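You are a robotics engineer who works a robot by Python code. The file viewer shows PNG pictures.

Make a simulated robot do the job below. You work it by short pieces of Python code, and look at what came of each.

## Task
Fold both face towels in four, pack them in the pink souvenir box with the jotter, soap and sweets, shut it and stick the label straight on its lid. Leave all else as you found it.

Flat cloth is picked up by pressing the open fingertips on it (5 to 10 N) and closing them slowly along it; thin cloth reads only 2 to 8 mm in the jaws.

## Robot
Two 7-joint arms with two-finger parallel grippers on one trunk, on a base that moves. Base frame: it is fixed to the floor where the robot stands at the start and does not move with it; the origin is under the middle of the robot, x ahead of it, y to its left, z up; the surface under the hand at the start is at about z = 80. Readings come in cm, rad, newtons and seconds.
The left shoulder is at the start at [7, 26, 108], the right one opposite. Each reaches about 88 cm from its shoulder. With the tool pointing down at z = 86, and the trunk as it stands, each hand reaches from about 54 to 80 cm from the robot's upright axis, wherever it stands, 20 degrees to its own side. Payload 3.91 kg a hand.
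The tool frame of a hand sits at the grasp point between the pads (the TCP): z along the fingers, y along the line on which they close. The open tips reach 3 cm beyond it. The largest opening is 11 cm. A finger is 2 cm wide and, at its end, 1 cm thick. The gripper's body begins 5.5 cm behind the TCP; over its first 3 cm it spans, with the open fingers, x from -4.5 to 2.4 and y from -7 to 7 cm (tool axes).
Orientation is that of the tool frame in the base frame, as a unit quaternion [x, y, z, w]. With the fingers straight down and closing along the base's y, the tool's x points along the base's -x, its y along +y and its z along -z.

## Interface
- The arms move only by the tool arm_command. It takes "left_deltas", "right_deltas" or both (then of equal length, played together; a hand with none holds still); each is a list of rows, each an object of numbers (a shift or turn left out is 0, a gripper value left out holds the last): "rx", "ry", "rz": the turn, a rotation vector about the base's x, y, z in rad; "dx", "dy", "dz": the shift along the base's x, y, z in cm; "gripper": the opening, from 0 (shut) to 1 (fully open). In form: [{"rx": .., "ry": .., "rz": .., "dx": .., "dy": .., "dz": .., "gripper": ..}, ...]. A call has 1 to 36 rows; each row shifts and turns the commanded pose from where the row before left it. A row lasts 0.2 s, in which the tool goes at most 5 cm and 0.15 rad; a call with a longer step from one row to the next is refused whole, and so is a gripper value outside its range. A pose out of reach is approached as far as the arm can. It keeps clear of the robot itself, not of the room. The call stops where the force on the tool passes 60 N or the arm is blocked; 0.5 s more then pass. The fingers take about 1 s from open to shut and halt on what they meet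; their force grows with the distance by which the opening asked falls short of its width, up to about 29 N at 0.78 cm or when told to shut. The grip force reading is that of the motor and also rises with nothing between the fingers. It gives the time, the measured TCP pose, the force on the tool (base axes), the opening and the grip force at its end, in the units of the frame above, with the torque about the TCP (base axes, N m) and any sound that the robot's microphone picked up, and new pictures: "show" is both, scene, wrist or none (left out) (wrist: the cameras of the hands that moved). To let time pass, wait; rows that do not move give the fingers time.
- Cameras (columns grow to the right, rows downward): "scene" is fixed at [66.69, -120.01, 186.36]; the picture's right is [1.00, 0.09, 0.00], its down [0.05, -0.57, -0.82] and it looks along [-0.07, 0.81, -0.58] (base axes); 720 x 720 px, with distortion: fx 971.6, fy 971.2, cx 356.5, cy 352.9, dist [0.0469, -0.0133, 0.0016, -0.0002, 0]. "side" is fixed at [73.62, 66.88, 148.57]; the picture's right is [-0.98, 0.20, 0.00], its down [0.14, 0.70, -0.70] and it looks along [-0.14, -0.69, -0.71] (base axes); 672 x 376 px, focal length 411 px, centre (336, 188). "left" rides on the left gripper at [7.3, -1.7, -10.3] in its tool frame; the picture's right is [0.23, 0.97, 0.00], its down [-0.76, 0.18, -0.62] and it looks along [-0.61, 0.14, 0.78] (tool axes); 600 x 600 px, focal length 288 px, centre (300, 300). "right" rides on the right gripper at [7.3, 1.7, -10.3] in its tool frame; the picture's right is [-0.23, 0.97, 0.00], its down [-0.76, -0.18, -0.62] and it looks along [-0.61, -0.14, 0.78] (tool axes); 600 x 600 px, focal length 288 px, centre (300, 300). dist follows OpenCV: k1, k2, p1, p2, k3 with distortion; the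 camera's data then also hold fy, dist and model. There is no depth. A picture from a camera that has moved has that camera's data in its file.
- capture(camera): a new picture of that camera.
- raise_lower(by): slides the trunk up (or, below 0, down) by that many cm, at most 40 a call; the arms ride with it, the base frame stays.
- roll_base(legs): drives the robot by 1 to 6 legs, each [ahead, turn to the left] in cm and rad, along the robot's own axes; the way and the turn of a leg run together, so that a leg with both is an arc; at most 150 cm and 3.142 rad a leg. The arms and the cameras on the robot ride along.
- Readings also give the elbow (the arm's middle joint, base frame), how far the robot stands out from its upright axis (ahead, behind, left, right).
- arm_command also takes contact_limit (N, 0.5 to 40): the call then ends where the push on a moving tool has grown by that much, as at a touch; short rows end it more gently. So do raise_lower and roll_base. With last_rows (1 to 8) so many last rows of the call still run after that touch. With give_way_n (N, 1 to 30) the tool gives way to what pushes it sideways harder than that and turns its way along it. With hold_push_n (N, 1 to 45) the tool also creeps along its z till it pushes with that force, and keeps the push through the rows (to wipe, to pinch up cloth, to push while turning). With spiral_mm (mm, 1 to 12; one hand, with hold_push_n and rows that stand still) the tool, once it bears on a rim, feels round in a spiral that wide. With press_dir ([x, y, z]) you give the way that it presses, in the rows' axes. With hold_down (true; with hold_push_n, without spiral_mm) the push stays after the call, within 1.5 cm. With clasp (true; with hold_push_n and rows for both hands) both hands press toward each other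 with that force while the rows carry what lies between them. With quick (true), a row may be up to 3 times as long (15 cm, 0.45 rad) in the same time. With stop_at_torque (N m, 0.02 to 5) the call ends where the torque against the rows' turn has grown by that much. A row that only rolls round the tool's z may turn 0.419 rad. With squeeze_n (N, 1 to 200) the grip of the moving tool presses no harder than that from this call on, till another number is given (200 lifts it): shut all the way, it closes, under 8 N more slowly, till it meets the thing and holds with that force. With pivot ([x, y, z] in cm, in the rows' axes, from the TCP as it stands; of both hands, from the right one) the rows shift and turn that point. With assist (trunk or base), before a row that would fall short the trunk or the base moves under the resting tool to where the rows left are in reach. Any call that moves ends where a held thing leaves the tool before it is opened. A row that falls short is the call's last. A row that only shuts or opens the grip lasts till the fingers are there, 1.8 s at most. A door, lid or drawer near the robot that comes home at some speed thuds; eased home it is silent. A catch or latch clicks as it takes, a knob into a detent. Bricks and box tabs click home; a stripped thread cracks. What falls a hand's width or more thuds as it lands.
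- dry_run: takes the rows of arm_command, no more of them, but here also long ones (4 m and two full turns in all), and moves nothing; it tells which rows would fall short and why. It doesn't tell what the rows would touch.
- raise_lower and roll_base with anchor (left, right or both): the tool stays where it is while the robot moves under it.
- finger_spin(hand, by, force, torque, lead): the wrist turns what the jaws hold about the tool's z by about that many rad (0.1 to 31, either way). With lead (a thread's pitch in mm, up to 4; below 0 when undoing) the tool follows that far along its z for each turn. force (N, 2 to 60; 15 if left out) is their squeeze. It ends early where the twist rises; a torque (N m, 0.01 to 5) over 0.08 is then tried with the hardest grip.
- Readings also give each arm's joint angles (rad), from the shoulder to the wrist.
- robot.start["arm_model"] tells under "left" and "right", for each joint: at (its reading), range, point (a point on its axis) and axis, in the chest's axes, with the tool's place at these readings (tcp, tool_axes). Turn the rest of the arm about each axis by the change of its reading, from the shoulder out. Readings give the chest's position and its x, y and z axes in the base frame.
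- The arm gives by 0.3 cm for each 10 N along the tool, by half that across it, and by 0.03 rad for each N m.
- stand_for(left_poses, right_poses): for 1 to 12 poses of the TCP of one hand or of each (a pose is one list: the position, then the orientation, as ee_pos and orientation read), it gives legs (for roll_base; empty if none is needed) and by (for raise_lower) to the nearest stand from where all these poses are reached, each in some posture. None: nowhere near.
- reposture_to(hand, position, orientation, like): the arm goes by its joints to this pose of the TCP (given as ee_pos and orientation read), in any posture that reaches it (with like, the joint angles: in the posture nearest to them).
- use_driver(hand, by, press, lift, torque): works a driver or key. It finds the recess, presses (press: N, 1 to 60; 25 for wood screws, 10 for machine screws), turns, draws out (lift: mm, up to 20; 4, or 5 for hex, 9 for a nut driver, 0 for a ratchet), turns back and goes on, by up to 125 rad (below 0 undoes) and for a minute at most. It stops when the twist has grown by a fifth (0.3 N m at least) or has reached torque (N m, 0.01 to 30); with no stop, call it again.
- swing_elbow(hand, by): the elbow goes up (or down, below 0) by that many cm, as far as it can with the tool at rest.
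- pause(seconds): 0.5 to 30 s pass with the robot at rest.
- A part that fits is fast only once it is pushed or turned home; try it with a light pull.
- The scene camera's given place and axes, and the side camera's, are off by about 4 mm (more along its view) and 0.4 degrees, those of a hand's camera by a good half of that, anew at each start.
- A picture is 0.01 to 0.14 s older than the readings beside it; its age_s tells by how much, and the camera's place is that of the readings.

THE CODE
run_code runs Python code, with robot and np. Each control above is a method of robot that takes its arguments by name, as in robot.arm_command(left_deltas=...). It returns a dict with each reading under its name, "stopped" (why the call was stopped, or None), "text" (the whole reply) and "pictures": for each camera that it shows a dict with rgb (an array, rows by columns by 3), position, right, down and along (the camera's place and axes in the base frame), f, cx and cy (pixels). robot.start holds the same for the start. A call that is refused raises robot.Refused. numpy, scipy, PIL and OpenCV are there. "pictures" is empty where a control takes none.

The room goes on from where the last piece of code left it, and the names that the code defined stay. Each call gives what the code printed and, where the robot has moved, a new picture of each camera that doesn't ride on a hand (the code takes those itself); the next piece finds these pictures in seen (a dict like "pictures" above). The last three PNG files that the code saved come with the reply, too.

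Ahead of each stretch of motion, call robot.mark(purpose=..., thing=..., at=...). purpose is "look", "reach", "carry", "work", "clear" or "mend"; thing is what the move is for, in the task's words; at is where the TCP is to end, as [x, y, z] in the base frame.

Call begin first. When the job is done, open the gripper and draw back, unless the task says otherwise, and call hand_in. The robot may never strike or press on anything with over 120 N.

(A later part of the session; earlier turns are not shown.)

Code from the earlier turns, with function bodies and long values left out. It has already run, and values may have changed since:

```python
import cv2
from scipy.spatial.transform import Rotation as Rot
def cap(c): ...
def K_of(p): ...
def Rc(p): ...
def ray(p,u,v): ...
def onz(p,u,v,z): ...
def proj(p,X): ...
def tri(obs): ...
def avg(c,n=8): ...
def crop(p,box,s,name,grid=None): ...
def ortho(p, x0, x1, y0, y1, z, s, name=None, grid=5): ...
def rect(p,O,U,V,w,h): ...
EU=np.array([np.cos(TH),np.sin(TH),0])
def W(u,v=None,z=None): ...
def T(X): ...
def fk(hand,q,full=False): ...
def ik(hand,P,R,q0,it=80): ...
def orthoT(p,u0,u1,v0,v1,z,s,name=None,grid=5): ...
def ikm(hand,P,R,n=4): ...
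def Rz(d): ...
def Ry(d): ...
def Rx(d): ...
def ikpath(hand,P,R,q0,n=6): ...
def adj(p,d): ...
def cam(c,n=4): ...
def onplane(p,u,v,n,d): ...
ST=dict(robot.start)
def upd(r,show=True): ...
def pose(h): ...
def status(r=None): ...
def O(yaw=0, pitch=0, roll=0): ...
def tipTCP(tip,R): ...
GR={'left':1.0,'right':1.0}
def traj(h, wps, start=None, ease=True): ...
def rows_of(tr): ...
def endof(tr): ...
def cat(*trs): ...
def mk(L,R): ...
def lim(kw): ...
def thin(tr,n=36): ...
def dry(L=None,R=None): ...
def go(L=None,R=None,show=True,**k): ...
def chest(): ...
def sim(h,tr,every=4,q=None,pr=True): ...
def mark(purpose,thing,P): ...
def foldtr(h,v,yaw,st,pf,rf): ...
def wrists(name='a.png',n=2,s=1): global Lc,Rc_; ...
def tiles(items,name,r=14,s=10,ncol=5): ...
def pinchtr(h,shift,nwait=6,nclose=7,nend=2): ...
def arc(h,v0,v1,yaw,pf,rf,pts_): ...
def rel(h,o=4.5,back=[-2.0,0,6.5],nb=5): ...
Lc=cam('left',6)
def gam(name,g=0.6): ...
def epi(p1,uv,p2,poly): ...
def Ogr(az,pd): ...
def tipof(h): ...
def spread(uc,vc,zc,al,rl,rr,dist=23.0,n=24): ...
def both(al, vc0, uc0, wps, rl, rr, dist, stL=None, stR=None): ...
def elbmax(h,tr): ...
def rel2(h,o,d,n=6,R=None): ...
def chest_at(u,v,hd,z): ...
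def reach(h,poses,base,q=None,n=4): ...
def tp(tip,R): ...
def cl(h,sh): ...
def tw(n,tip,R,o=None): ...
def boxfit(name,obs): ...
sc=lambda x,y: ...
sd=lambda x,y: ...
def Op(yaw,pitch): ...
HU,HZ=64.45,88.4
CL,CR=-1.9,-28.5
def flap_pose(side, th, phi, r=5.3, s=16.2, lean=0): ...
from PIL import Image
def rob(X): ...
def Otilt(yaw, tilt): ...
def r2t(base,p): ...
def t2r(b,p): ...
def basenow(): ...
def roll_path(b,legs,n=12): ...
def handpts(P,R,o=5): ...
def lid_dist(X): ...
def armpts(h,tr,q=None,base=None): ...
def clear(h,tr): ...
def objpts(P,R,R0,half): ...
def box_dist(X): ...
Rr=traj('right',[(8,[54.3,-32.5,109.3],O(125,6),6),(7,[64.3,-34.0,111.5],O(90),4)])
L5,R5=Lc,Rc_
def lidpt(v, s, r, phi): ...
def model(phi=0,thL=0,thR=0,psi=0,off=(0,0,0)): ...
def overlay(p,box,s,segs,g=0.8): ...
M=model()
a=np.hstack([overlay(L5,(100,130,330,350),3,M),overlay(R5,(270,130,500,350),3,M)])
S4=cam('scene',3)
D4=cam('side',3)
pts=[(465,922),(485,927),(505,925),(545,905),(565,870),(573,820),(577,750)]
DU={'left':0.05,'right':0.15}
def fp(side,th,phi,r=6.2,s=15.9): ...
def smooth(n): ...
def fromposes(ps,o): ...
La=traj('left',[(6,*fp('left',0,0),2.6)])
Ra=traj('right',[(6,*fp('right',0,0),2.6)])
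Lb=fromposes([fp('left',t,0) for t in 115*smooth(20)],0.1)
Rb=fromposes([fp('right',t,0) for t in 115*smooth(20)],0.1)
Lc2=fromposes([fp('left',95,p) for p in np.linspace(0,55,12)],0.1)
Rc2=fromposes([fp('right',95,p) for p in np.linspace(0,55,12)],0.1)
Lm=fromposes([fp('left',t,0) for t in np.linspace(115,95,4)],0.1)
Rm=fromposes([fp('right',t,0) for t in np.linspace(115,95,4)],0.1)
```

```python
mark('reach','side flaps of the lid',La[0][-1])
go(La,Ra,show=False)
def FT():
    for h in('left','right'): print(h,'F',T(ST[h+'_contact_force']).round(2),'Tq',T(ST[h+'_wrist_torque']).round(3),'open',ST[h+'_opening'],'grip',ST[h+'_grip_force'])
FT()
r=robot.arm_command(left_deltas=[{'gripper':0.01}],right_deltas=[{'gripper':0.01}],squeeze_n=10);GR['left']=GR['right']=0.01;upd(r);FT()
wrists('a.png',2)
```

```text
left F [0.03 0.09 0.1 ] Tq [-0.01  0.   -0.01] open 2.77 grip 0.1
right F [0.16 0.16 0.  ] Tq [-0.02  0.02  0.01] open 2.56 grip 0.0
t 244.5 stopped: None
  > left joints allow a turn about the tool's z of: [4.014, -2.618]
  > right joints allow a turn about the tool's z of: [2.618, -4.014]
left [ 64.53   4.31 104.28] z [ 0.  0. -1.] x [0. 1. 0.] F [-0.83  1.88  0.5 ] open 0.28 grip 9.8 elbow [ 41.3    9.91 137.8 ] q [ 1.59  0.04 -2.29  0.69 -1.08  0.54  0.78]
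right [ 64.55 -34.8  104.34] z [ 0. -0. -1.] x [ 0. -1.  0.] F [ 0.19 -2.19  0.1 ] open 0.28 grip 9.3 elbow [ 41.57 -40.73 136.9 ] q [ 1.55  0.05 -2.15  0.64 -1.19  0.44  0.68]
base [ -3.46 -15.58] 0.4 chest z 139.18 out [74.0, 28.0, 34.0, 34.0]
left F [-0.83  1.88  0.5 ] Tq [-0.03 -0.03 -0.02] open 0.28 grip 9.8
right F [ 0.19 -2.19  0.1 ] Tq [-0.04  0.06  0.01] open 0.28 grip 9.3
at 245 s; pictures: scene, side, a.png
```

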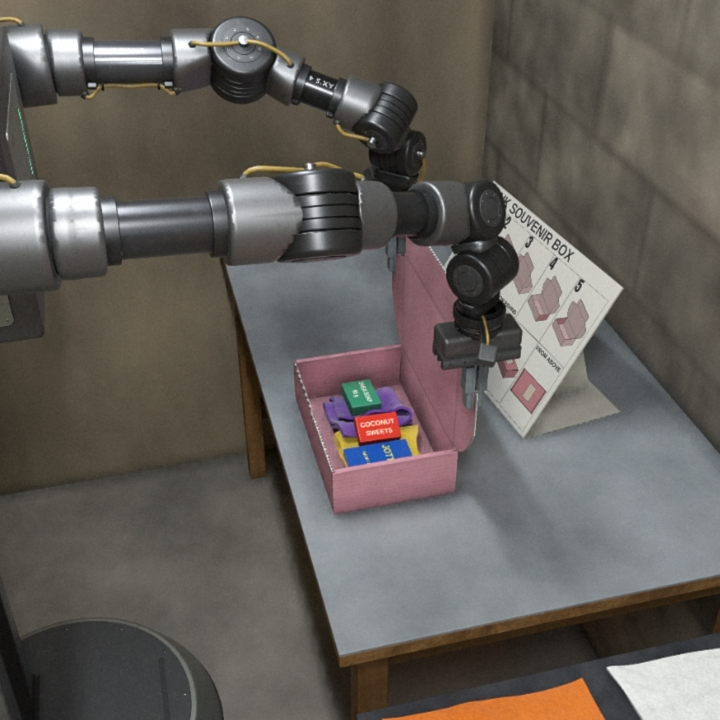

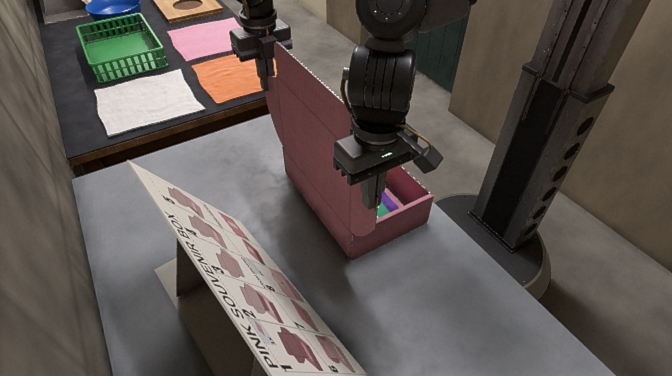

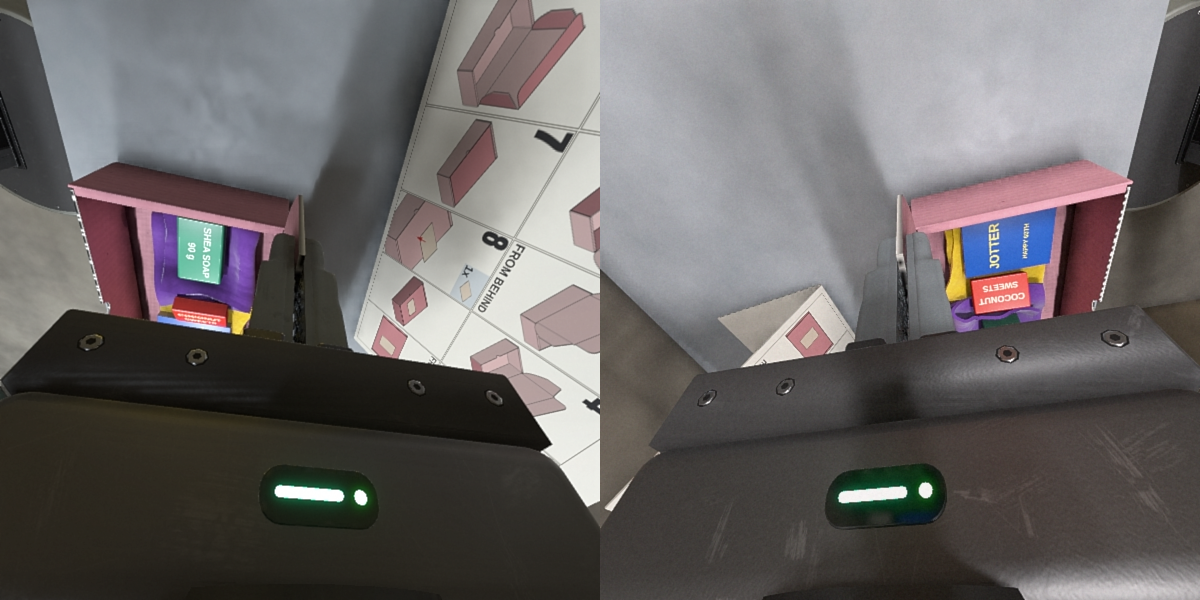

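```python
def fold(ths,phs,o=0.11,**k):
    L=fromposes([fp('left',t,p) for t,p in zip(ths,phs)],o);R=fromposes([fp('right',t,p) for t,p in zip(ths,phs)],o)
    return go(L,R,**k)
ths=115*smooth(20)
mark('work','side flaps of the lid',fp('left',115,0)[0])
fold(ths[:12],0*ths[:12],show=False);print(ths[11],ST['stopped']);FT()
if max(np.linalg.norm(ST[h+'_contact_force']) for h in('left','right'))<16 and ST['stopped'] is None:
    fold(ths[11:],0*ths[11:]);FT()
wrists('a.png',2)
```

```text
64.87249086990664 None
left F [0.45 4.61 0.1 ] Tq [ 0.11 -0.08  0.12] open 0.28 grip 9.3
right F [ 0.21 -4.84 -0.1 ] Tq [ 0.05  0.03 -0.1 ] open 0.28 grip 9.7
t 249.4 stopped: None
  > left joints allow a turn about the tool's z of: [6.283, -0.175]
  > right joints allow a turn about the tool's z of: [0.175, -6.283]
left [ 58.86  -4.32 104.25] z [ 0.  0. -1.] x [-0.9  -0.43 -0.  ] F [-0.59  6.78  0.1 ] open 0.32 grip 10.8 elbow [ 41.14  10.38 136.3 ] q [ 1.51  0.07 -1.83  0.95 -1.32  0.1   2.91]
right [ 58.92 -26.15 104.34] z [-0. -0. -1.] x [-0.9   0.44  0.  ] F [ 0.22 -6.33  0.  ] open 0.33 grip 11.7 elbow [ 41.57 -41.05 136.4 ] q [ 1.51  0.07 -1.83  0.95 -1.33  0.1   2.93]
base [ -3.46 -15.58] 0.4 chest z 139.37 out [68.0, 28.0, 34.0, 34.0]
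left F [-0.59  6.78  0.1 ] Tq [-0.11 -0.01  0.22] open 0.32 grip 10.8
right F [ 0.22 -6.33  0.  ] Tq [ 0.12  0.08 -0.22] open 0.33 grip 11.7
at 249 s; pictures: scene, side, a.png
```

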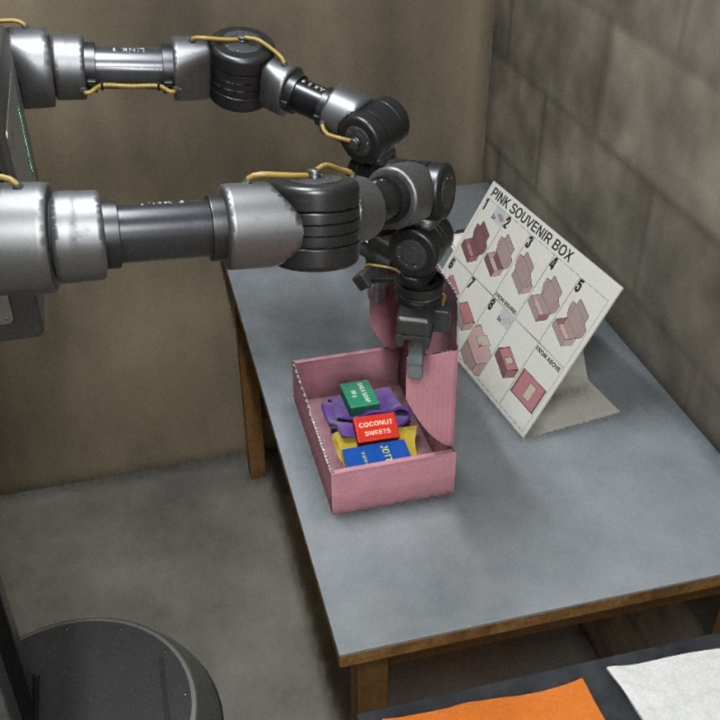

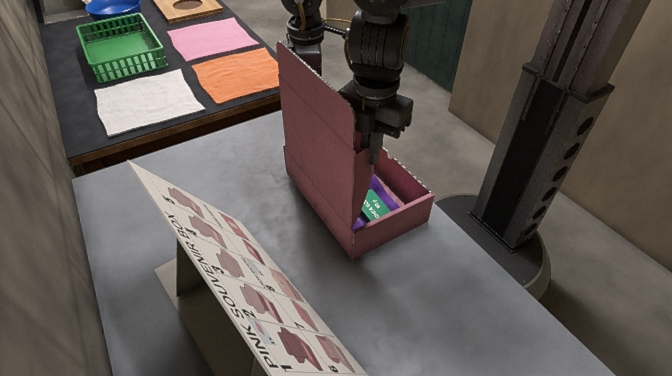

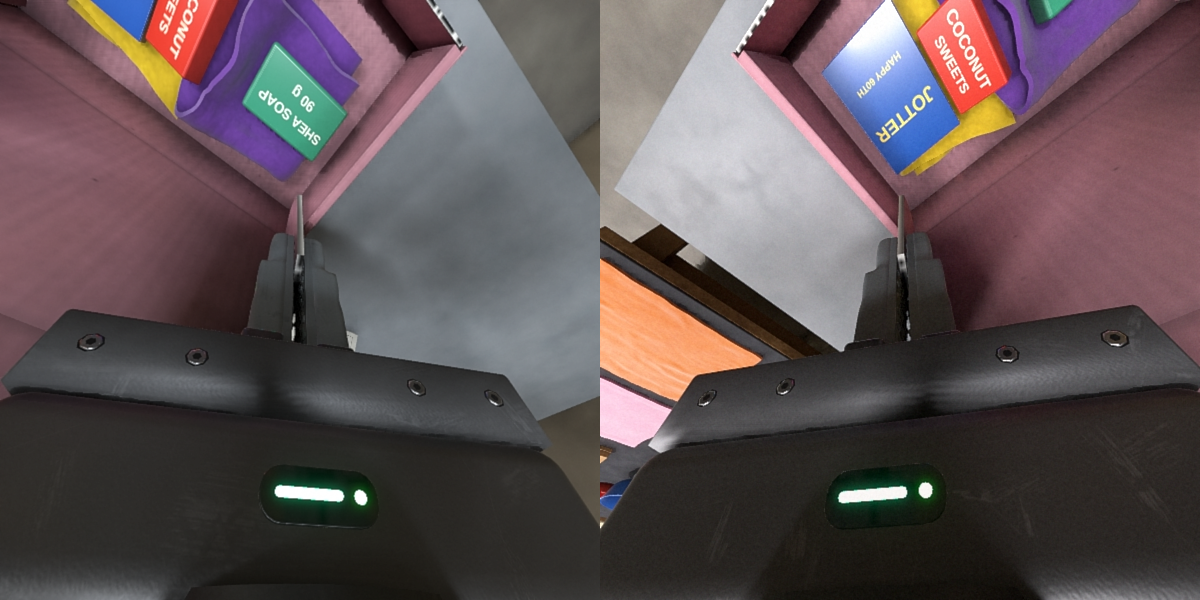

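```python
def moment(th,phi=0):
    out=[]
    for h,sg,cv in(('left',1,CL),('right',-1,CR)):
        P,_=pose(h);ax=Ry(-phi)@np.array([0,0,1.]);r=(P-[HU+DU[h],cv,HZ])/100
        out.append(sg*ax@(np.cross(r,T(ST[h+'_contact_force']))+T(ST[h+'_wrist_torque'])))
    lid=sum((np.cross((pose(h)[0]-[HU,0,HZ])/100,T(ST[h+'_contact_force']))+T(ST[h+'_wrist_torque']))[1] for h in('left','right'))
    print('th',th,'phi',phi,'flap moments',np.round(out,3),'lid (+ opens)',round(lid,3))
moment(115)
ths=115-18*smooth(4);fold(ths,0*ths,show=False);FT();moment(97)
```

```text
th 115 phi 0 flap moments [-0.18 -0.13] lid (+ opens) 0.026
left F [-0.59  4.97  1.9 ] Tq [-0.01  0.03  0.21] open 0.31 grip 11.1
right F [-0.29 -4.77 -0.2 ] Tq [ 0.06 -0.05 -0.2 ] open 0.31 grip 11.0
th 97 phi 0 flap moments [-0.1 -0.1] lid (+ opens) -0.063
at 251 s; pictures: scene, side
```

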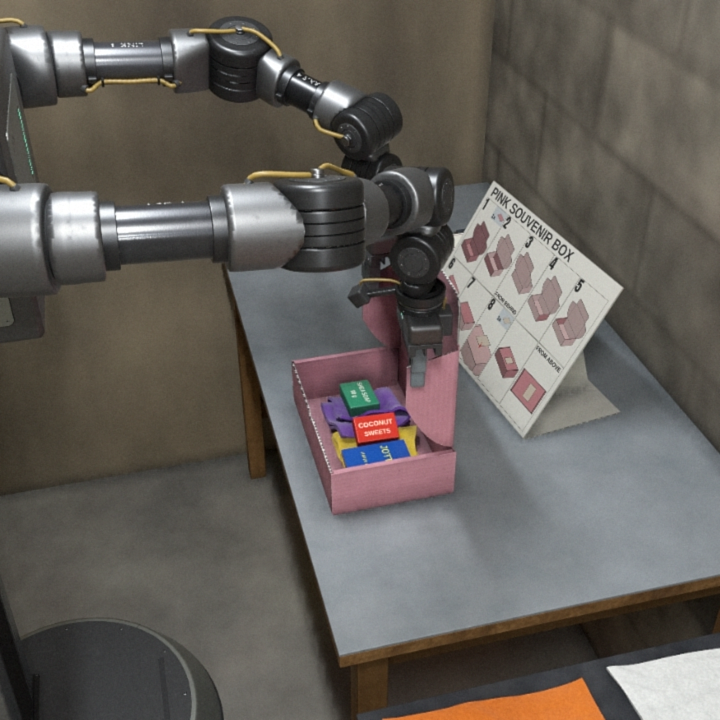

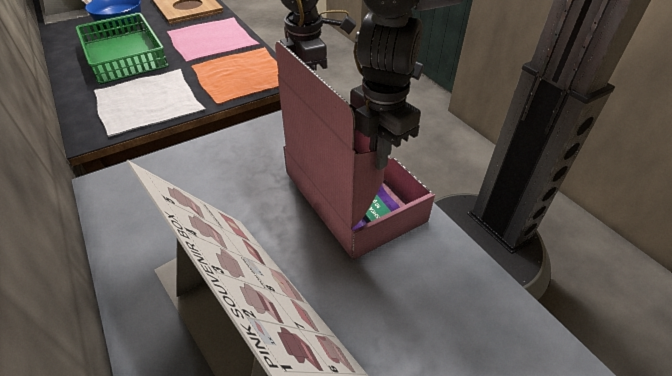

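```python
def sdbox(X,lo,hi):
    lo=np.array(lo,float);hi=np.array(hi,float);q=np.abs(X-(lo+hi)/2)-(hi-lo)/2
    return np.linalg.norm(np.maximum(q,0),axis=1)+np.minimum(q.max(1),0)
def hand_sd(h,P,R,o,X):
    Y=(X-P)@R;Ya=np.c_[Y[:,0],np.abs(Y[:,1]),Y[:,2]]
    f=np.minimum(sdbox(Ya,[-1,o/2,0],[1,o/2+1,3]),sdbox(Ya,[-1.2,o/2,-5.5],[1.2,o/2+1.8,0.7]))
    cy=-1.7 if h=='left' else 1.7
    b=np.minimum.reduce([sdbox(Y,[-2.4,-7,-10.5],[2.4,7,-5.5]),sdbox(Y,[-4.5,-3,-11],[0,3,-5.5]),sdbox(Y,[-4.5,-4.5,-30],[4.5,4.5,-10.5]),sdbox(Y,[2,cy-2,-14],[9.9,cy+2,-9])])
    return f.min(),b.min()
def cloud(phi,th,psi,part='all',off=(0,0,0)):
    out={}
    vs=np.linspace(CR,CL,28)
    out['lid']=[lidpt(v,s,0,phi) for v in vs for s in np.linspace(0,18.65,20)]
    c,s_=np.cos(np.radians(psi)),np.sin(np.radians(psi))
    out['front']=[lidpt(v,18.65+d*c,d*s_,phi) for v in vs for d in np.linspace(0,7.85,17)]
    out['side']=[lidpt(cv+sg*r*np.cos(np.radians(th)),s,r*np.sin(np.radians(th)),phi) for sg,cv in((1,CL),(-1,CR)) for r in np.linspace(0,7.6,12) for s in np.linspace(np.interp(r,[0,1.5,3,4.3,6.7,7.6],[0,.2,1.4,3,6.8,9.8]),17.3-.224*r,20)]
    zs=np.linspace(80,88.4,9)
    out['box']=[[u,v,z] for u in(45.3,64.65) for v in np.linspace(-30.1,-.4,40) for z in zs]+[[u,v,z] for u in np.linspace(45.3,64.65,25) for v in(-30.1,-28.9,-1.5,-.4) for z in zs]
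    out={k:np.array(v,float)+off for k,v in out.items()}
    return np.vstack([out[k] for k in (out if part=='all' else part)])
def ffpt(v,phi,psi,d,n=0):
    a=np.radians(phi+psi);t=np.array([-np.sin(a),0,np.cos(a)]);nn=np.array([np.cos(a),0,np.sin(a)])
    return lidpt(v,18.65,0,phi)+d*t+n*nn
def ff_pinch(v,phi,psi,d=5.8): R=O(90,phi+psi);return tipTCP(ffpt(v,phi,psi,d),R),R
def ff_push(v,phi,psi,pitch,o,d=5.9):
    R=O(90,pitch);a=np.radians(pitch);up=np.array([np.cos(a),0,np.sin(a)]);b=np.radians(phi+psi);nn=np.array([np.cos(b),0,np.sin(b)])
    Ci=ffpt(v,phi,psi,d,0.15+max(0,-(up@nn))*0.9)
    return tipTCP(Ci-o/2*up,R),R
VB=-18.5
for cz in (139,130,122):
    base=(-3.46,-15.58,0.4,cz)
    ps=[fp('right',96,p) for p in(0,15,30,45)]+[ff_pinch(VB,45,0,11)]+[ff_pinch(VB,45,p) for p in(0,20,40,60)]+[ff_push(VB,46,75,95,3),ff_push(VB,52,95,80,3),ff_push(VB,62,107,66,3),ff_push(VB,70,100,65,3,3.5)]
    o=reach('right',ps,base,n=8)
    print(cz)
    for (P,R),(e,el,q) in zip(ps,o): print('  ',P,'e%.3f'%e,el,q)
```

```text
139
   [ 58.43 -27.85 104.3 ] e0.000 [ 41.59 -43.17 137.3 ] [ 1.55  0.13 -1.9   1.06 -1.27  0.14  2.64]
   [ 54.52 -27.85 102.2 ] e0.000 [ 40.83 -48.81 135.82] [ 1.51  0.28 -1.88  1.55 -1.17 -0.3   2.94]
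   [ 51.29 -27.85  99.16] e0.000 [ 37.88 -51.76 126.02] [ 1.21  0.36 -1.6   1.75 -1.33 -0.87  2.97]
   [ 48.95 -27.85  95.39] e0.000 [ 36.14 -52.91 122.89] [ 1.13  0.39 -1.82  1.84 -0.92 -1.27  2.82]
   [ 41.36 -18.5  111.49] e0.012 [ 36.74 -25.33 148.31] [ 1.9  -0.37 -2.24  2.21 -1.44 -0.62  2.69]
   [ 45.04 -18.5  107.81] e0.000 [ 38.53 -27.61 144.86] [ 1.8  -0.31 -2.31  2.04 -1.35 -0.71  2.48]
   [ 43.29 -18.5  105.31] e0.226 [ 38.26 -25.84 139.68] [ 1.66 -0.37 -2.49  1.94 -1.44 -0.98  2.63]
   [ 42.5  -18.5  102.35] e0.101 [ 39.19 -35.51 126.96] [ 1.31 -0.11 -2.54  1.84 -0.01 -1.98  0.97]
   [ 42.76 -18.5   99.31] e0.264 [ 35.09 -31.51 120.16] [ 1.1  -0.22 -2.54  1.34 -0.49 -1.98  1.41]
   [ 43.04 -18.5   96.69] e0.135 [ 35.6  -33.23 120.18] [ 1.11 -0.17 -2.54  1.47 -0.39 -1.98  1.31]
   [ 43.2  -18.5   94.06] e0.000 [ 35.92 -36.24 119.65] [ 1.09 -0.08 -2.43  1.62 -0.38 -1.93  1.23]
   [ 43.16 -18.5   91.28] e0.001 [ 36.02 -39.17 119.24] [ 1.08  0.   -2.3   1.65 -0.39 -1.71  1.13]
   [ 42.59 -18.5   91.31] e0.000 [ 35.88 -39.57 118.97] [ 1.07  0.02 -2.28  1.67 -0.4  -1.72  1.11]
130
   [ 58.43 -27.85 104.3 ] e0.000 [ 41.36 -44.07 134.08] [ 1.7   0.15 -1.84  1.14 -1.4   0.22  2.67]
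   [ 54.52 -27.85 102.2 ] e0.007 [ 40.7  -50.06 129.73] [ 1.57  0.31 -1.63  1.62 -1.44 -0.26  2.97]
   [ 51.29 -27.85  99.16] e0.103 [ 38.72 -53.74 121.88] [ 1.34  0.42 -1.49  1.84 -1.44 -0.71  2.97]
   [ 48.95 -27.85  95.39] e0.086 [ 35.01 -54.5  112.88] [ 1.06  0.43 -1.41  1.97 -1.44 -1.24  2.97]
   [ 41.36 -18.5  111.49] e0.000 [ 34.71 -28.45 147.57] [ 2.12 -0.27 -2.03  2.32 -1.43 -0.43  2.62]
   [ 45.04 -18.5  107.81] e0.001 [ 37.26 -30.25 143.7 ] [ 2.   -0.23 -2.13  2.17 -1.39 -0.54  2.45]
   [ 43.29 -18.5  105.31] e0.209 [ 36.19 -25.55 141.41] [ 1.97 -0.37 -2.35  2.17 -1.44 -0.79  2.7 ]
   [ 42.5  -18.5  102.35] e0.479 [ 37.91 -25.93 135.21] [ 1.79 -0.37 -2.53  1.95 -1.44 -1.09  2.64]
   [ 42.76 -18.5   99.31] e0.328 [ 40.04 -34.   122.04] [ 1.42 -0.15 -2.54  1.76 -0.19 -1.98  1.11]
   [ 43.04 -18.5   96.69] e0.208 [ 39.81 -34.91 120.33] [ 1.38 -0.12 -2.54  1.81 -0.11 -1.98  1.05]
   [ 43.2  -18.5   94.06] e0.048 [ 39.79 -36.34 119.45] [ 1.35 -0.08 -2.54  1.91  0.13 -1.98  0.84]
   [ 43.16 -18.5   91.28] e0.001 [ 39.06 -40.66 116.21] [ 1.26  0.04 -2.37  1.93  0.19 -1.84  0.62]
   [ 42.59 -18.5   91.31] e0.000 [ 38.94 -40.92 115.9 ] [ 1.25  0.05 -2.35  1.95  0.19 -1.85  0.6 ]
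122
   [ 58.43 -27.85 104.3 ] e0.001 [ 40.21 -43.53 132.22] [ 1.87  0.14 -1.89  1.15 -1.44  0.38  2.68]
   [ 54.52 -27.85 102.2 ] e0.039 [ 40.05 -50.02 128.97] [ 1.77  0.31 -1.68  1.62 -1.44 -0.05  2.97]
   [ 51.29 -27.85  99.16] e0.172 [ 39.33 -54.66 121.63] [ 1.56  0.44 -1.53  1.87 -1.44 -0.47  2.97]
   [ 48.95 -27.85  95.39] e0.198 [ 36.61 -57.04 111.13] [ 1.24  0.51 -1.4   2.08 -1.44 -1.03  2.97]
   [ 41.36 -18.5  111.49] e0.000 [ 32.44 -33.25 145.39] [ 2.28 -0.14 -1.85  2.33 -1.44 -0.24  2.47]
   [ 45.04 -18.5  107.81] e0.000 [ 35.35 -33.93 141.54] [ 2.15 -0.12 -1.95  2.22 -1.42 -0.37  2.35]
   [ 43.29 -18.5  105.31] e0.144 [ 32.05 -25.31 141.35] [ 2.22 -0.37 -2.21  2.31 -1.44 -0.62  2.75]
   [ 42.5  -18.5  102.35] e0.440 [ 34.05 -25.64 138.36] [ 2.13 -0.37 -2.39  2.2  -1.44 -0.88  2.73]
   [ 42.76 -18.5   99.31] e0.686 [ 38.1  -25.94 125.81] [ 1.75 -0.37 -2.54  1.71 -1.44 -1.32  2.46]
   [ 43.04 -18.5   96.69] e0.577 [ 37.8  -25.94 127.91] [ 1.82 -0.37 -2.54  1.88 -1.44 -1.16  2.58]
   [ 43.2  -18.5   94.06] e0.406 [ 37.9  -25.94 127.3 ] [ 1.8  -0.37 -2.54  1.98 -1.44 -1.06  2.67]
   [ 43.16 -18.5   91.28] e0.253 [ 38.15 -25.94 125.24] [ 1.74 -0.37 -2.54  2.03 -1.44 -1.01  2.71]
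   [ 42.59 -18.5   91.31] e0.256 [ 38.14 -25.94 125.36] [ 1.74 -0.37 -2.54  2.05 -1.44 -1.01  2.72]
at 251 s; pictures: none, as the robot has not moved
```

```python
def ff_pinch(v,phi,psi,gam=0,d=5.8,yaw=90):
    R=Ry(-(phi+psi))@O(yaw,0,gam);return tipTCP(ffpt(v,phi,psi,d),R),R
qR=reach('right',[fp('right',96,p) for p in(0,15,30,45)],(-3.46,-15.58,0.4,139.2))[-1][2]
for u0 in(-3.46,-14):
  for gam in (0,20,35,50,70):
    base=(u0,-15.58,0.4,139.2)
    ps=[ff_pinch(-24,45,0,gam,11)]+[ff_pinch(-24,45,p,gam) for p in(0,15,30,45,60,75)]
    o=reach('right',ps,base,n=8,q=qR)
    print(u0,gam,[float(round(a[0],3)) for a in o],o[1][2],o[5][2],o[5][1])
for yaw in (0,30,60,90):
  for pt in (25,40):
    R=O(yaw,pt)
    ps=[tp(ffpt(-19,45,0,7,3),R)]+[tp(ffpt(-19,ph,p,6.5,1),R) for ph,p in((45,0),(45,30),(45,60),(50,90),(62,107))]
    o=reach('right',ps,(-3.46,-15.58,0.4,139.2),n=8,q=qR);print('push',yaw,pt,[float(round(a[0],3)) for a in o],o[1][2],o[-1][2])
```

```text
-3.46 0 [0.0, 0.001, 0.156, 0.387, 0.17, 0.312, 0.253] [ 1.8  -0.22 -2.4   2.16 -1.33 -0.82  2.52] [ 1.14 -0.1  -2.54  1.45 -0.56 -1.98  1.51] [ 36.73 -35.83 121.39]
-3.46 20 [0.001, 0.0, 0.0, 0.001, 0.0, 0.0, 0.0] [ 1.22  0.58 -1.63  2.24 -0.9  -1.11  1.04] [ 0.38  0.41 -1.7   1.55  1.34  0.03 -1.13] [ 16.8  -53.69 105.71]
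-3.46 35 [0.0, 0.0, 0.0, 0.0, 0.001, 0.0, 0.0] [ 1.63  0.55 -2.54  2.19  0.4  -0.76  0.48] [ 0.69  0.48 -2.16  1.54  1.44 -0.04 -0.91] [ 24.55 -56.46 111.2 ]
-3.46 50 [0.0, 0.0, 0.0, 0.001, 0.001, 0.001, 0.0] [ 1.56  0.66 -2.52  2.06  0.51 -0.33  0.35] [ 0.87  0.52 -2.37  1.51  1.36  0.07 -0.73] [ 28.34 -58.23 115.63]
-3.46 70 [0.0, 0.0, 0.0, 0.0, 0.0, 0.0, 0.001] [ 1.44  0.68 -2.49  1.79  0.66  0.21  0.4 ] [ 1.02  0.55 -2.44  1.41  1.18  0.35 -0.54] [ 31.02 -59.44 119.85]
-14 0 [0.0, 0.001, 0.001, 0.0, 0.0, 0.054, 0.099] [ 1.59  0.17 -2.    1.81 -1.21 -0.86  1.65] [ 1.14 -0.11 -2.54  1.26 -0.75 -1.98  1.73] [ 26.15 -35.47 121.42]
-14 20 [0.0, 0.0, 0.0, 0.0, 0.0, 0.0, 0.001] [ 1.81  0.26 -2.54  1.92 -0.12 -0.74  1.16] [ 0.7   0.29 -2.02  1.19  1.44 -0.26 -0.73] [ 16.01 -49.68 110.  ]
-14 35 [0.001, 0.0, 0.0, 0.0, 0.001, 0.0, 0.0] [ 1.71  0.45 -2.53  1.86  0.25 -0.48  0.75] [ 0.88  0.34 -2.34  1.16  1.44 -0.23 -0.5 ] [ 19.93 -51.79 114.31]
-14 50 [0.0, 0.0, 0.001, 0.001, 0.001, 0.0, 0.001] [ 1.61  0.54 -2.51  1.7   0.46 -0.11  0.62] [ 0.96  0.38 -2.41  1.09  1.34  0.01 -0.33] [ 21.27 -53.63 116.73]
-14 70 [0.001, 0.0, 0.0, 0.0, 0.0, 0.0, 0.0] [ 1.43  0.53 -2.47  1.36  0.73  0.39  0.71] [ 0.98  0.38 -2.36  0.82  1.27  0.44 -0.07] [ 21.85 -53.26 117.27]
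push 0 25 [0.205, 0.213, 0.229, 0.197, 0.115, 0.018] [ 1.42  0.2  -1.57  1.75 -1.44 -0.53  2.97] [ 1.03  0.13 -1.56  1.61 -1.44 -0.97  2.97]
push 0 40 [0.258, 0.257, 0.258, 0.212, 0.118, 0.009] [ 1.23  0.26 -1.51  1.91 -1.44 -1.01  2.97] [ 0.89  0.14 -1.53  1.68 -1.44 -1.38  2.97]
push 30 25 [0.0, 0.0, 0.02, 0.007, 0.0, 0.0] [ 1.64  0.05 -1.84  1.92 -1.43 -0.45  2.94] [ 1.31  0.04 -2.    1.67 -1.2  -0.74  2.7 ]
push 30 40 [0.103, 0.118, 0.147, 0.129, 0.066, 0.0] [ 1.59  0.04 -1.91  1.96 -1.44 -0.73  2.97] [ 1.22 -0.03 -2.05  1.7  -1.36 -1.09  2.94]
push 60 25 [0.001, 0.0, 0.0, 0.0, 0.0, 0.0] [ 1.63  0.05 -1.84  1.92 -1.43 -0.45  2.42] [ 1.33  0.02 -2.04  1.67 -1.17 -0.72  2.2 ]
push 60 40 [0.0, 0.0, 0.0, 0.0, 0.0, 0.0] [ 1.73 -0.13 -2.11  2.04 -1.44 -0.67  2.81] [ 1.41 -0.21 -2.39  1.73 -1.17 -0.91  2.64]
push 90 25 [0.001, 0.0, 0.0, 0.0, 0.0, 0.0] [ 1.63  0.05 -1.84  1.92 -1.43 -0.45  1.89] [ 1.33  0.02 -2.04  1.67 -1.17 -0.72  1.68]
push 90 40 [0.0, 0.0, 0.0, 0.0, 0.0, 0.0] [ 1.73 -0.13 -2.11  2.04 -1.44 -0.67  2.28] [ 1.41 -0.21 -2.39  1.73 -1.17 -0.91  2.11]
at 251 s; pictures: none, as the robot has not moved
```

```python
phs=45*smooth(12);ths=97-phs/45
dry(fromposes([fp('left',t,p) for t,p in zip(ths,phs)],.11),fromposes([fp('right',t,p) for t,p in zip(ths,phs)],.11))
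mark('work','lid of the box',fp('left',96,45)[0])
fold(ths[:7],phs[:7],show=False);print(ST['stopped']);FT();moment(ths[6],phs[6])
if max(np.linalg.norm(ST[h+'_contact_force']) for h in('left','right'))<14 and ST['stopped'] is None:
    fold(ths[6:],phs[6:]);FT();moment(96,45)
wrists('a.png',2)
S4=cam('scene',3);D4=cam('side',3);M=model(45,96,96,0)
Image.fromarray(overlay(S4,(240,260,500,530),3.5,M)).save('b.png');Image.fromarray(overlay(D4,(270,50,470,270),4.5,M)).save('c.png')
```

```text
{'left_deltas': (12, np.float64(1.42), np.float64(0.084)), 'right_deltas': (12, np.float64(1.42), np.float64(0.084))}
every row is in reach
None
left F [0.79 4.38 2.7 ] Tq [ 0.02 -0.09  0.21] open 0.3 grip 9.7
right F [-1.38 -5.77  1.  ] Tq [ 0.1  -0.08 -0.21] open 0.32 grip 10.8
th 96.5 phi 22.5 flap moments [-0.07 -0.13] lid (+ opens) 0.189
t 254.1 stopped: None
  > left joints allow a turn about the tool's z of: [6.283, -3.316]
  > right joints allow a turn about the tool's z of: [3.316, -6.283]
left [48.94 -2.44 95.53] z [ 0.71  0.01 -0.7 ] x [-0.7  -0.11 -0.71] F [1.08 4.6  1.3 ] open 0.3 grip 10.2 elbow [ 35.48  22.65 123.3 ] q [ 1.13  0.4  -1.84  1.84 -0.86 -1.26  2.77]
right [ 48.93 -28.04  95.54] z [ 0.71 -0.   -0.7 ] x [-0.7   0.12 -0.71] F [-0.19 -5.97  1.5 ] open 0.32 grip 11.5 elbow [ 35.66 -53.39 122.5 ] q [ 1.11  0.4  -1.8   1.84 -0.91 -1.28  2.79]
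base [ -3.46 -15.58] 0.4 chest z 139.23 out [55.0, 28.0, 45.0, 45.0]
left F [1.08 4.6  1.3 ] Tq [-0.14 -0.27  0.16] open 0.3 grip 10.2
right F [-0.19 -5.97  1.5 ] Tq [ 0.25 -0.13 -0.06] open 0.32 grip 11.5
th 96 phi 45 flap moments [-0.06 -0.14] lid (+ opens) 0.098
at 254 s; pictures: scene, side, a.png, b.png, c.png
```

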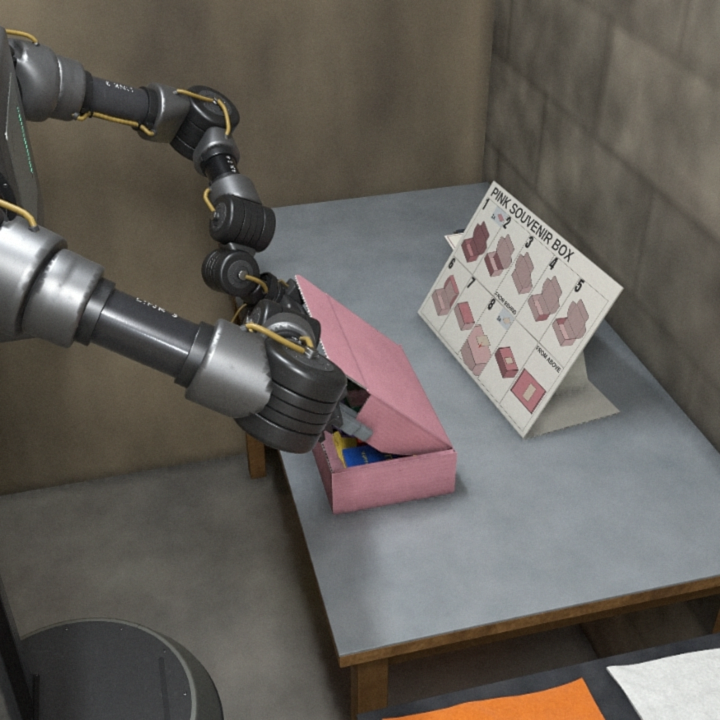

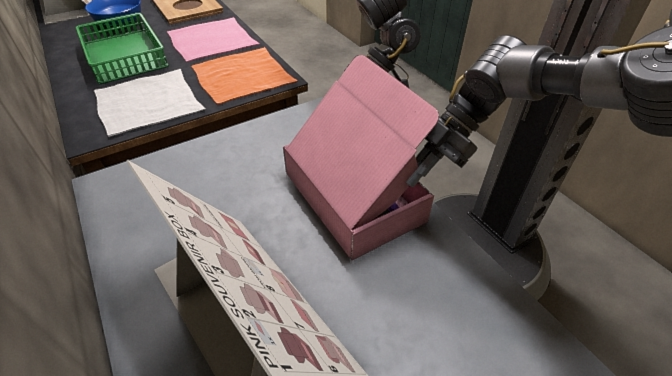

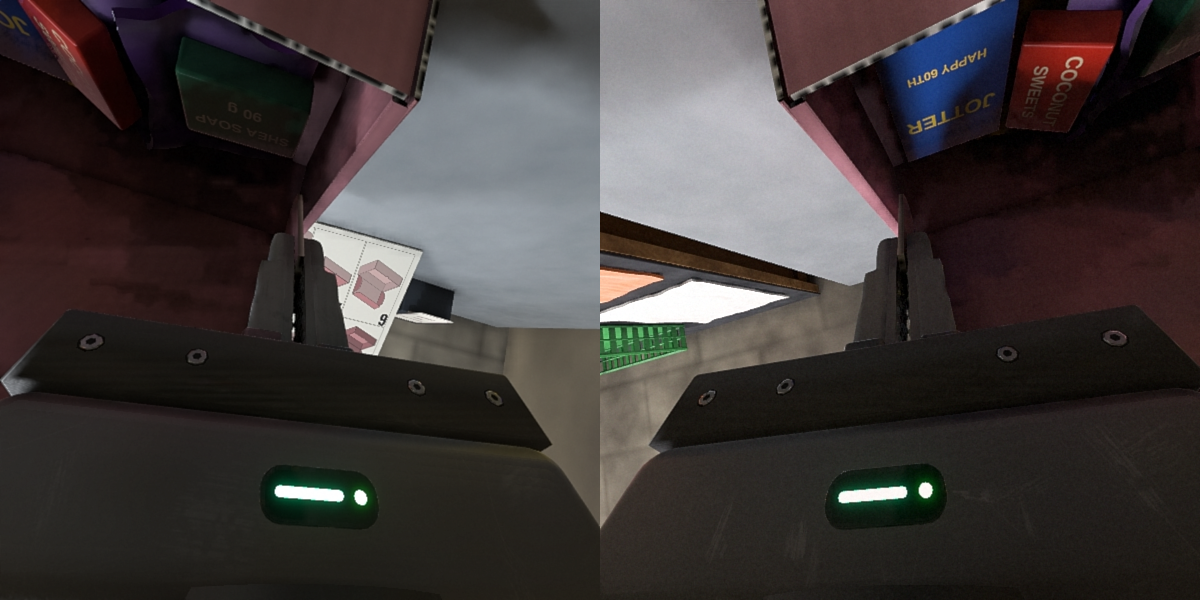

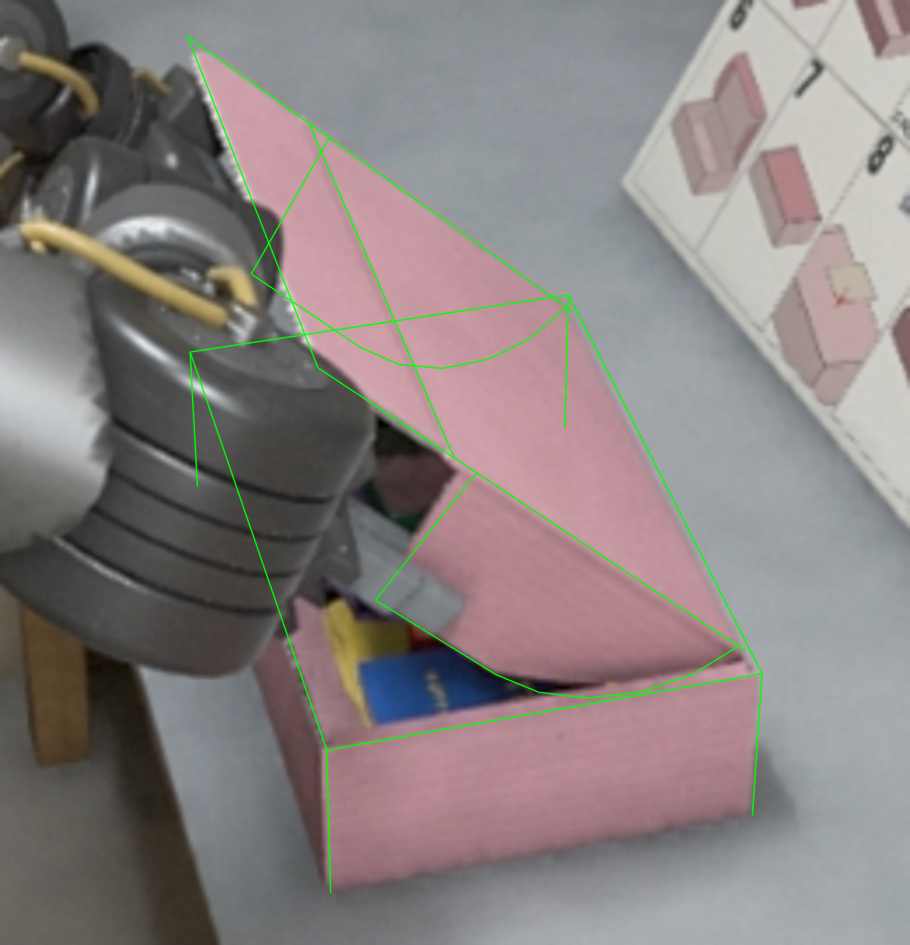

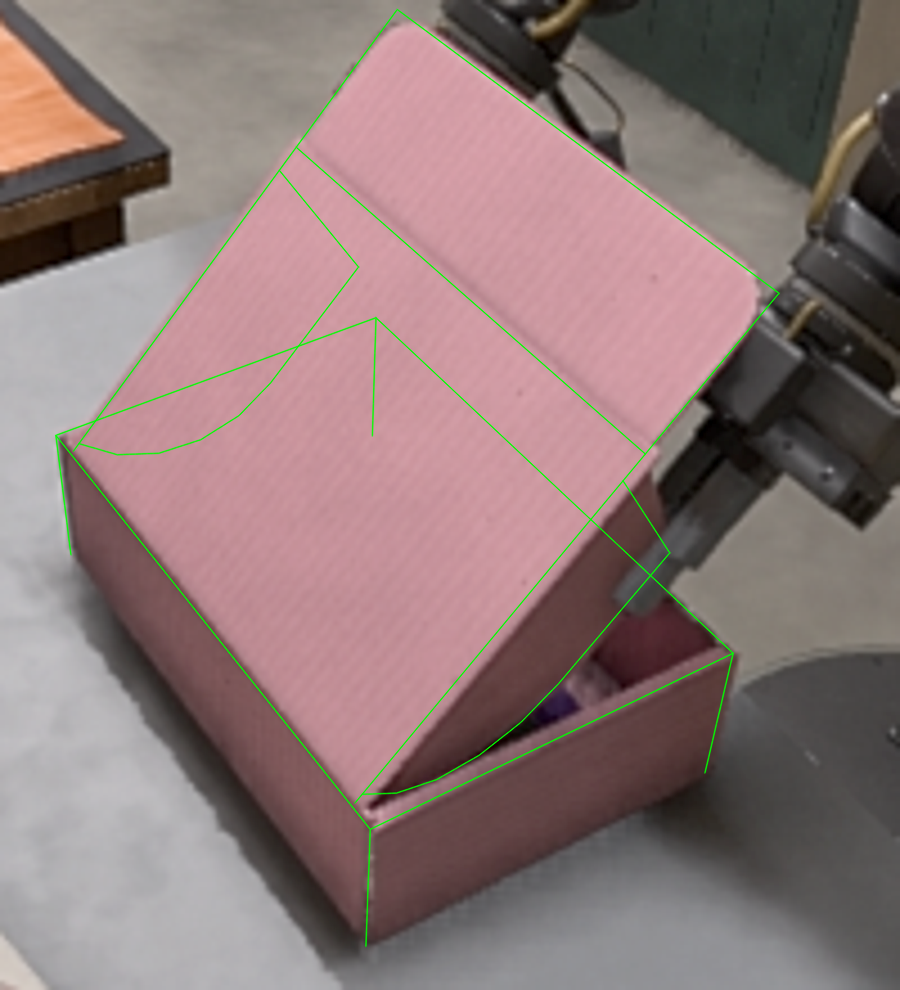

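```python
PH=53.
def lp(v,s,r,phi=None): return lidpt(v,s,r,PH if phi is None else phi)+[-0.15,0,0.1]
def slerp(A,B,f): return Rot.from_rotvec(f*Rot.from_matrix(B@A.T).as_rotvec()).as_matrix()@A
GAM=80
def Bp(psi,v=-26.0,d=5.7,phi=None):
    P,R=ff_pinch(v,PH if phi is None else phi,psi,GAM,d);return P+[-0.15,0,0.1],R
def straddle(v,phi,psi,x1=5.5,d=5.5,extra=0,back=0,off=(-0.15,0,0.1)):
    Pa=lidpt(v,18.65-x1,-.15,phi);Pb=ffpt(v,phi,psi,d,.15);e=Pa-Pb;o=np.linalg.norm(e);R=O(-90,np.degrees(np.arctan2(e[2],e[0])))
    return tipTCP((Pa+Pb)/2+off,R)-back*R[:,2],R,o+extra
base=(-3.46,-15.58,0.4,139.2)
phs=45+(PH-45)*smooth(3)
Lt=fromposes([fp('left',96,p) for p in phs],.11);Rt=fromposes([fp('right',96,p) for p in phs],.11)
R0b=Rt[1][-1];R1b=Bp(0)[1];print('turn',np.degrees(Rot.from_matrix(R1b@R0b.T).magnitude()))
B1=traj('right',[tw(4,lp(-28.2,18.3,6.0),R0b,2.2),tw(5,lp(-33,21.5,5),slerp(R0b,R1b,.3),2.6),tw(7,lp(-33,24.8,1),slerp(R0b,R1b,.8),3),tw(3,lp(-30.8,25.1,0),R1b,3),(4,*Bp(0),3)],start=(Rt[0][-1],R0b,2.2))
B2=fromposes([Bp(p) for p in 82*smooth(16)],.11)
def chk(h,tr,clouds):
    d=np.array([hand_sd(h,tr[0][i],tr[1][i],tr[2][i],clouds(i)) for i in range(len(tr[0]))]);print(' fing',d[:,0].round(1));print(' body',d[:,1].round(1))
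OFF=np.array([-0.15,0,0.1])
C0=cloud(PH,96,0,off=OFF)
chk('right',B1,lambda i:C0)
ps_=82*smooth(16);chk('right',B2,lambda i:cloud(PH,90,ps_[i],['lid','side','box'],OFF))
q=sim('right',cat(Rt,B1,B2),3);print(lim(mk(None,B1)),lim(mk(None,B2)))
R0a=Lt[1][-1];Ph,R1a,oh=straddle(-11,PH,82,extra=1.8,back=8.5);print(Ph,oh,'turn',np.degrees(Rot.from_matrix(R1a@R0a.T).magnitude()))
A1=traj('left',[tw(4,lp(-2.2,18.3,6.0),R0a,2.2),tw(4,lp(4,20.5,4.5),slerp(R0a,R1a,.12),2.4),tw(6,lp(6,21,-3),slerp(R0a,R1a,.52),4),tw(5,lp(-1,20.5,-5),slerp(R0a,R1a,.85),8),(6,Ph,R1a,oh)],start=(Lt[0][-1],R0a,2.2))
pa=np.r_[np.zeros(9),ps_]
chk('left',A1,lambda i:cloud(PH,96,pa[i],off=OFF));q=sim('left',cat(Lt,A1),3);print(lim(mk(A1,None)))
o=reach('left',[straddle(-11,a,b)[:2] for a,b in((PH,82),(58,108),(71,106))],base,q=q);print([(round(a,3),c) for a,b,c in o])
```

```text
turn 118.32782403108185
 fing [1.1 1.1 1.  1.2 2.2 2.9 3.8 4.8 5.2 5.4 5.2 5.  4.8 4.6 4.4 4.3 4.3 4.  3.3 2.6 1.7 1.4 1.5 1.5]
 body [ 1.1  1.2  1.2  1.2  1.3  2.1  3.3  4.7  6.3  7.5  8.5  9.3 10.1 10.7 11.3 11.8 12.1 11.9 11.3 10.5  9.3  7.7  6.3  5.7]
 fing [4.7 4.7 4.7 4.7 4.7 4.7 4.7 4.7 4.7 4.3 3.8 3.3 2.8 2.3 1.9 1.6 1.3]
 body [7.9 7.9 7.9 7.9 7.9 7.7 7.1 6.5 6.  5.4 4.9 4.3 4.  3.9 3.9 3.9 3.9]
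0 [ 48.95 -27.85  95.39] e0.000 [ 1.12  0.39 -1.82  1.83 -0.89 -1.27  2.78] elb [ 35.9  -53.16 122.8 ] j5 [ 38.57 -31.21 115.11]
3 [ 48.13 -27.85  93.16] e0.000 [ 1.24  0.28 -2.24  1.81 -0.48 -1.38  2.79] elb [ 38.21 -49.39 125.48] j5 [ 35.92 -31.19 110.93]
6 [ 44.73 -28.06  95.7 ] e0.000 [ 1.14  0.38 -2.05  1.96 -0.57 -1.53  2.7 ] elb [ 36.03 -52.95 122.91] j5 [ 33.26 -32.1  112.61]
9 [ 42.45 -30.19  97.36] e0.005 [ 1.39  0.19 -2.54  2.08 -0.48 -1.63  2.97] elb [ 40.09 -46.91 129.84] j5 [ 30.69 -33.15 113.39]
12 [ 41.5  -34.08  98.44] e0.204 [ 1.32  0.22 -2.54  2.18 -0.84 -1.94  2.97] elb [ 39.27 -47.91 127.6 ] j5 [ 27.28 -34.09 112.99]
15 [ 41.76 -35.11 100.32] e0.366 [ 1.39  0.21 -2.54  2.26 -1.2  -1.98  2.97] elb [ 40.02 -47.4  129.85] j5 [ 27.39 -33.85 115.52]
18 [ 42.36 -35.65 102.36] e0.555 [ 1.48  0.15 -2.54  2.34 -1.44 -1.98  2.97] elb [ 41.   -45.33 133.25] j5 [ 27.43 -32.71 118.94]
21 [ 43.47 -34.63 103.74] e0.816 [ 1.61 -0.   -2.54  2.4  -1.44 -1.98  2.97] elb [ 41.58 -39.47 138.27] j5 [ 27.   -29.43 122.95]
24 [ 44.25 -30.94 103.69] e0.833 [ 1.64 -0.1  -2.54  2.39 -1.44 -1.98  2.97] elb [ 41.22 -35.87 139.4 ] j5 [ 26.57 -27.12 123.36]
27 [ 44.25 -28.95 103.21] e0.823 [ 1.64 -0.14 -2.54  2.34 -1.44 -1.98  2.97] elb [ 40.97 -34.42 139.25] j5 [ 26.67 -25.85 122.8 ]
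30 [ 43.59 -28.95 101.93] e0.923 [ 1.65 -0.17 -2.54  2.28 -1.44 -1.98  2.97] elb [ 40.69 -33.12 139.8 ] j5 [ 27.58 -24.37 122.49]
33 [ 43.19 -28.95 100.  ] e1.111 [ 1.66 -0.21 -2.54  2.17 -1.44 -1.98  2.97] elb [ 40.38 -31.86 140.02] j5 [ 29.1  -22.48 121.77]
36 [ 43.46 -28.95  97.91] e0.840 [ 1.46 -0.08 -2.54  2.28 -1.44 -1.98  1.7 ] elb [ 40.7  -36.56 132.42] j5 [ 25.19 -26.58 117.99]
39 [ 44.24 -28.95  96.26] e0.903 [ 1.44 -0.09 -2.54  2.23 -1.44 -1.98  1.44] elb [ 40.48 -36.09 131.66] j5 [ 25.46 -25.83 116.92]
42 [ 45.01 -28.95  95.32] e0.947 [ 1.43 -0.1  -2.54  2.2  -1.44 -1.98  1.26] elb [ 40.37 -35.8  131.34] j5 [ 25.68 -25.38 116.38]
{'right_deltas': (23, np.float64(1.87), np.float64(0.154))} {'right_deltas': (16, np.float64(0.71), np.float64(0.115))}
[ 48.85 -11.   107.71] 10.298623091147645 turn 104.9824484231233
 fing [1.1 1.1 1.  1.3 2.2 2.6 3.2 4.  4.5 4.3 4.  4.1 4.9 5.5 6.  5.8 5.2 4.8 4.8 5.  5.2 5.6 6.  6.4 6.9 7.2]
 body [ 1.2  1.3  1.5  1.5  1.3  1.2  1.5  2.7  3.4  3.6  3.9  4.8  6.1  7.6  9.1 10.3 11.4 12.4 13.2 13.3 13.2 13.2 13.3 13.4 13.5 13.5]
0 [48.88 -2.55 95.32] e0.000 [ 1.15  0.4  -1.87  1.84 -0.83 -1.25  2.75] elb [ 35.71  22.57 123.6 ] j5 [ 38.31   0.93 115.07]
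3 [48.07 -2.55 93.08] e0.000 [ 1.26  0.27 -2.29  1.81 -0.41 -1.37  2.76] elb [ 37.99  18.59 126.1 ] j5 [ 35.68   1.   110.82]
6 [44.53 -2.35 95.56] e0.000 [ 1.18  0.37 -2.13  1.97 -0.49 -1.51  2.68] elb [ 36.18  21.88 124.07] j5 [ 32.91   1.79 112.5 ]
9 [43.19  0.77 97.84] e0.001 [ 1.27  0.46 -2.18  2.1  -0.55 -1.48  2.68] elb [ 36.16  25.03 127.02] j5 [ 32.25   5.06 115.45]
12 [ 43.28   4.86 100.26] e0.001 [ 1.52  0.54 -2.54  2.21  0.05 -1.26  2.12] elb [ 36.46  28.44 134.95] j5 [ 31.98  12.61 118.28]
15 [ 46.15   6.26 104.29] e0.000 [ 1.75  0.58 -2.47  2.18 -0.39 -0.83  2.17] elb [ 35.81  29.73 142.79] j5 [ 36.9   13.05 126.39]
18 [ 48.62   6.07 106.64] e0.000 [ 1.9   0.51 -2.48  2.06 -0.5  -0.42  1.96] elb [ 36.14  27.47 147.82] j5 [ 41.2   11.8  131.17]
21 [ 50.25   1.05 107.68] e0.000 [ 1.94  0.29 -2.45  1.89 -0.6  -0.09  1.8 ] elb [ 38.47  19.57 150.27] j5 [ 45.02   4.4  133.68]
24 [ 50.    -4.78 107.75] e0.000 [ 1.93  0.1  -2.42  1.77 -0.66  0.08  1.74] elb [ 39.52  12.3  150.51] j5 [ 45.88  -3.17 134.12]
27 [ 48.96 -10.46 107.71] e0.000 [ 1.92 -0.07 -2.39  1.66 -0.71  0.2   1.72] elb [ 39.43   6.07 150.12] j5 [ 45.31  -9.96 134.1 ]
28 [ 48.85 -11.   107.71] e0.000 [ 1.92 -0.09 -2.39  1.65 -0.72  0.22  1.71] elb [ 39.34   5.28 150.08] j5 [ 45.28 -10.76 134.09]
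{'left_deltas': (25, np.float64(2.29), np.float64(0.13))}
[(np.float64(0.0), array([ 1.74, -0.13, -2.47,  1.5 , -0.67,  0.15,  1.65])), (np.float64(0.0), array([ 1.7 , -0.18, -2.52,  1.66, -0.69, -0.32,  1.81])), (np.float64(0.0), array([ 1.55, -0.23, -2.54,  1.68, -0.81, -0.67,  1.93]))]
at 254 s; pictures: none, as the robot has not moved
```

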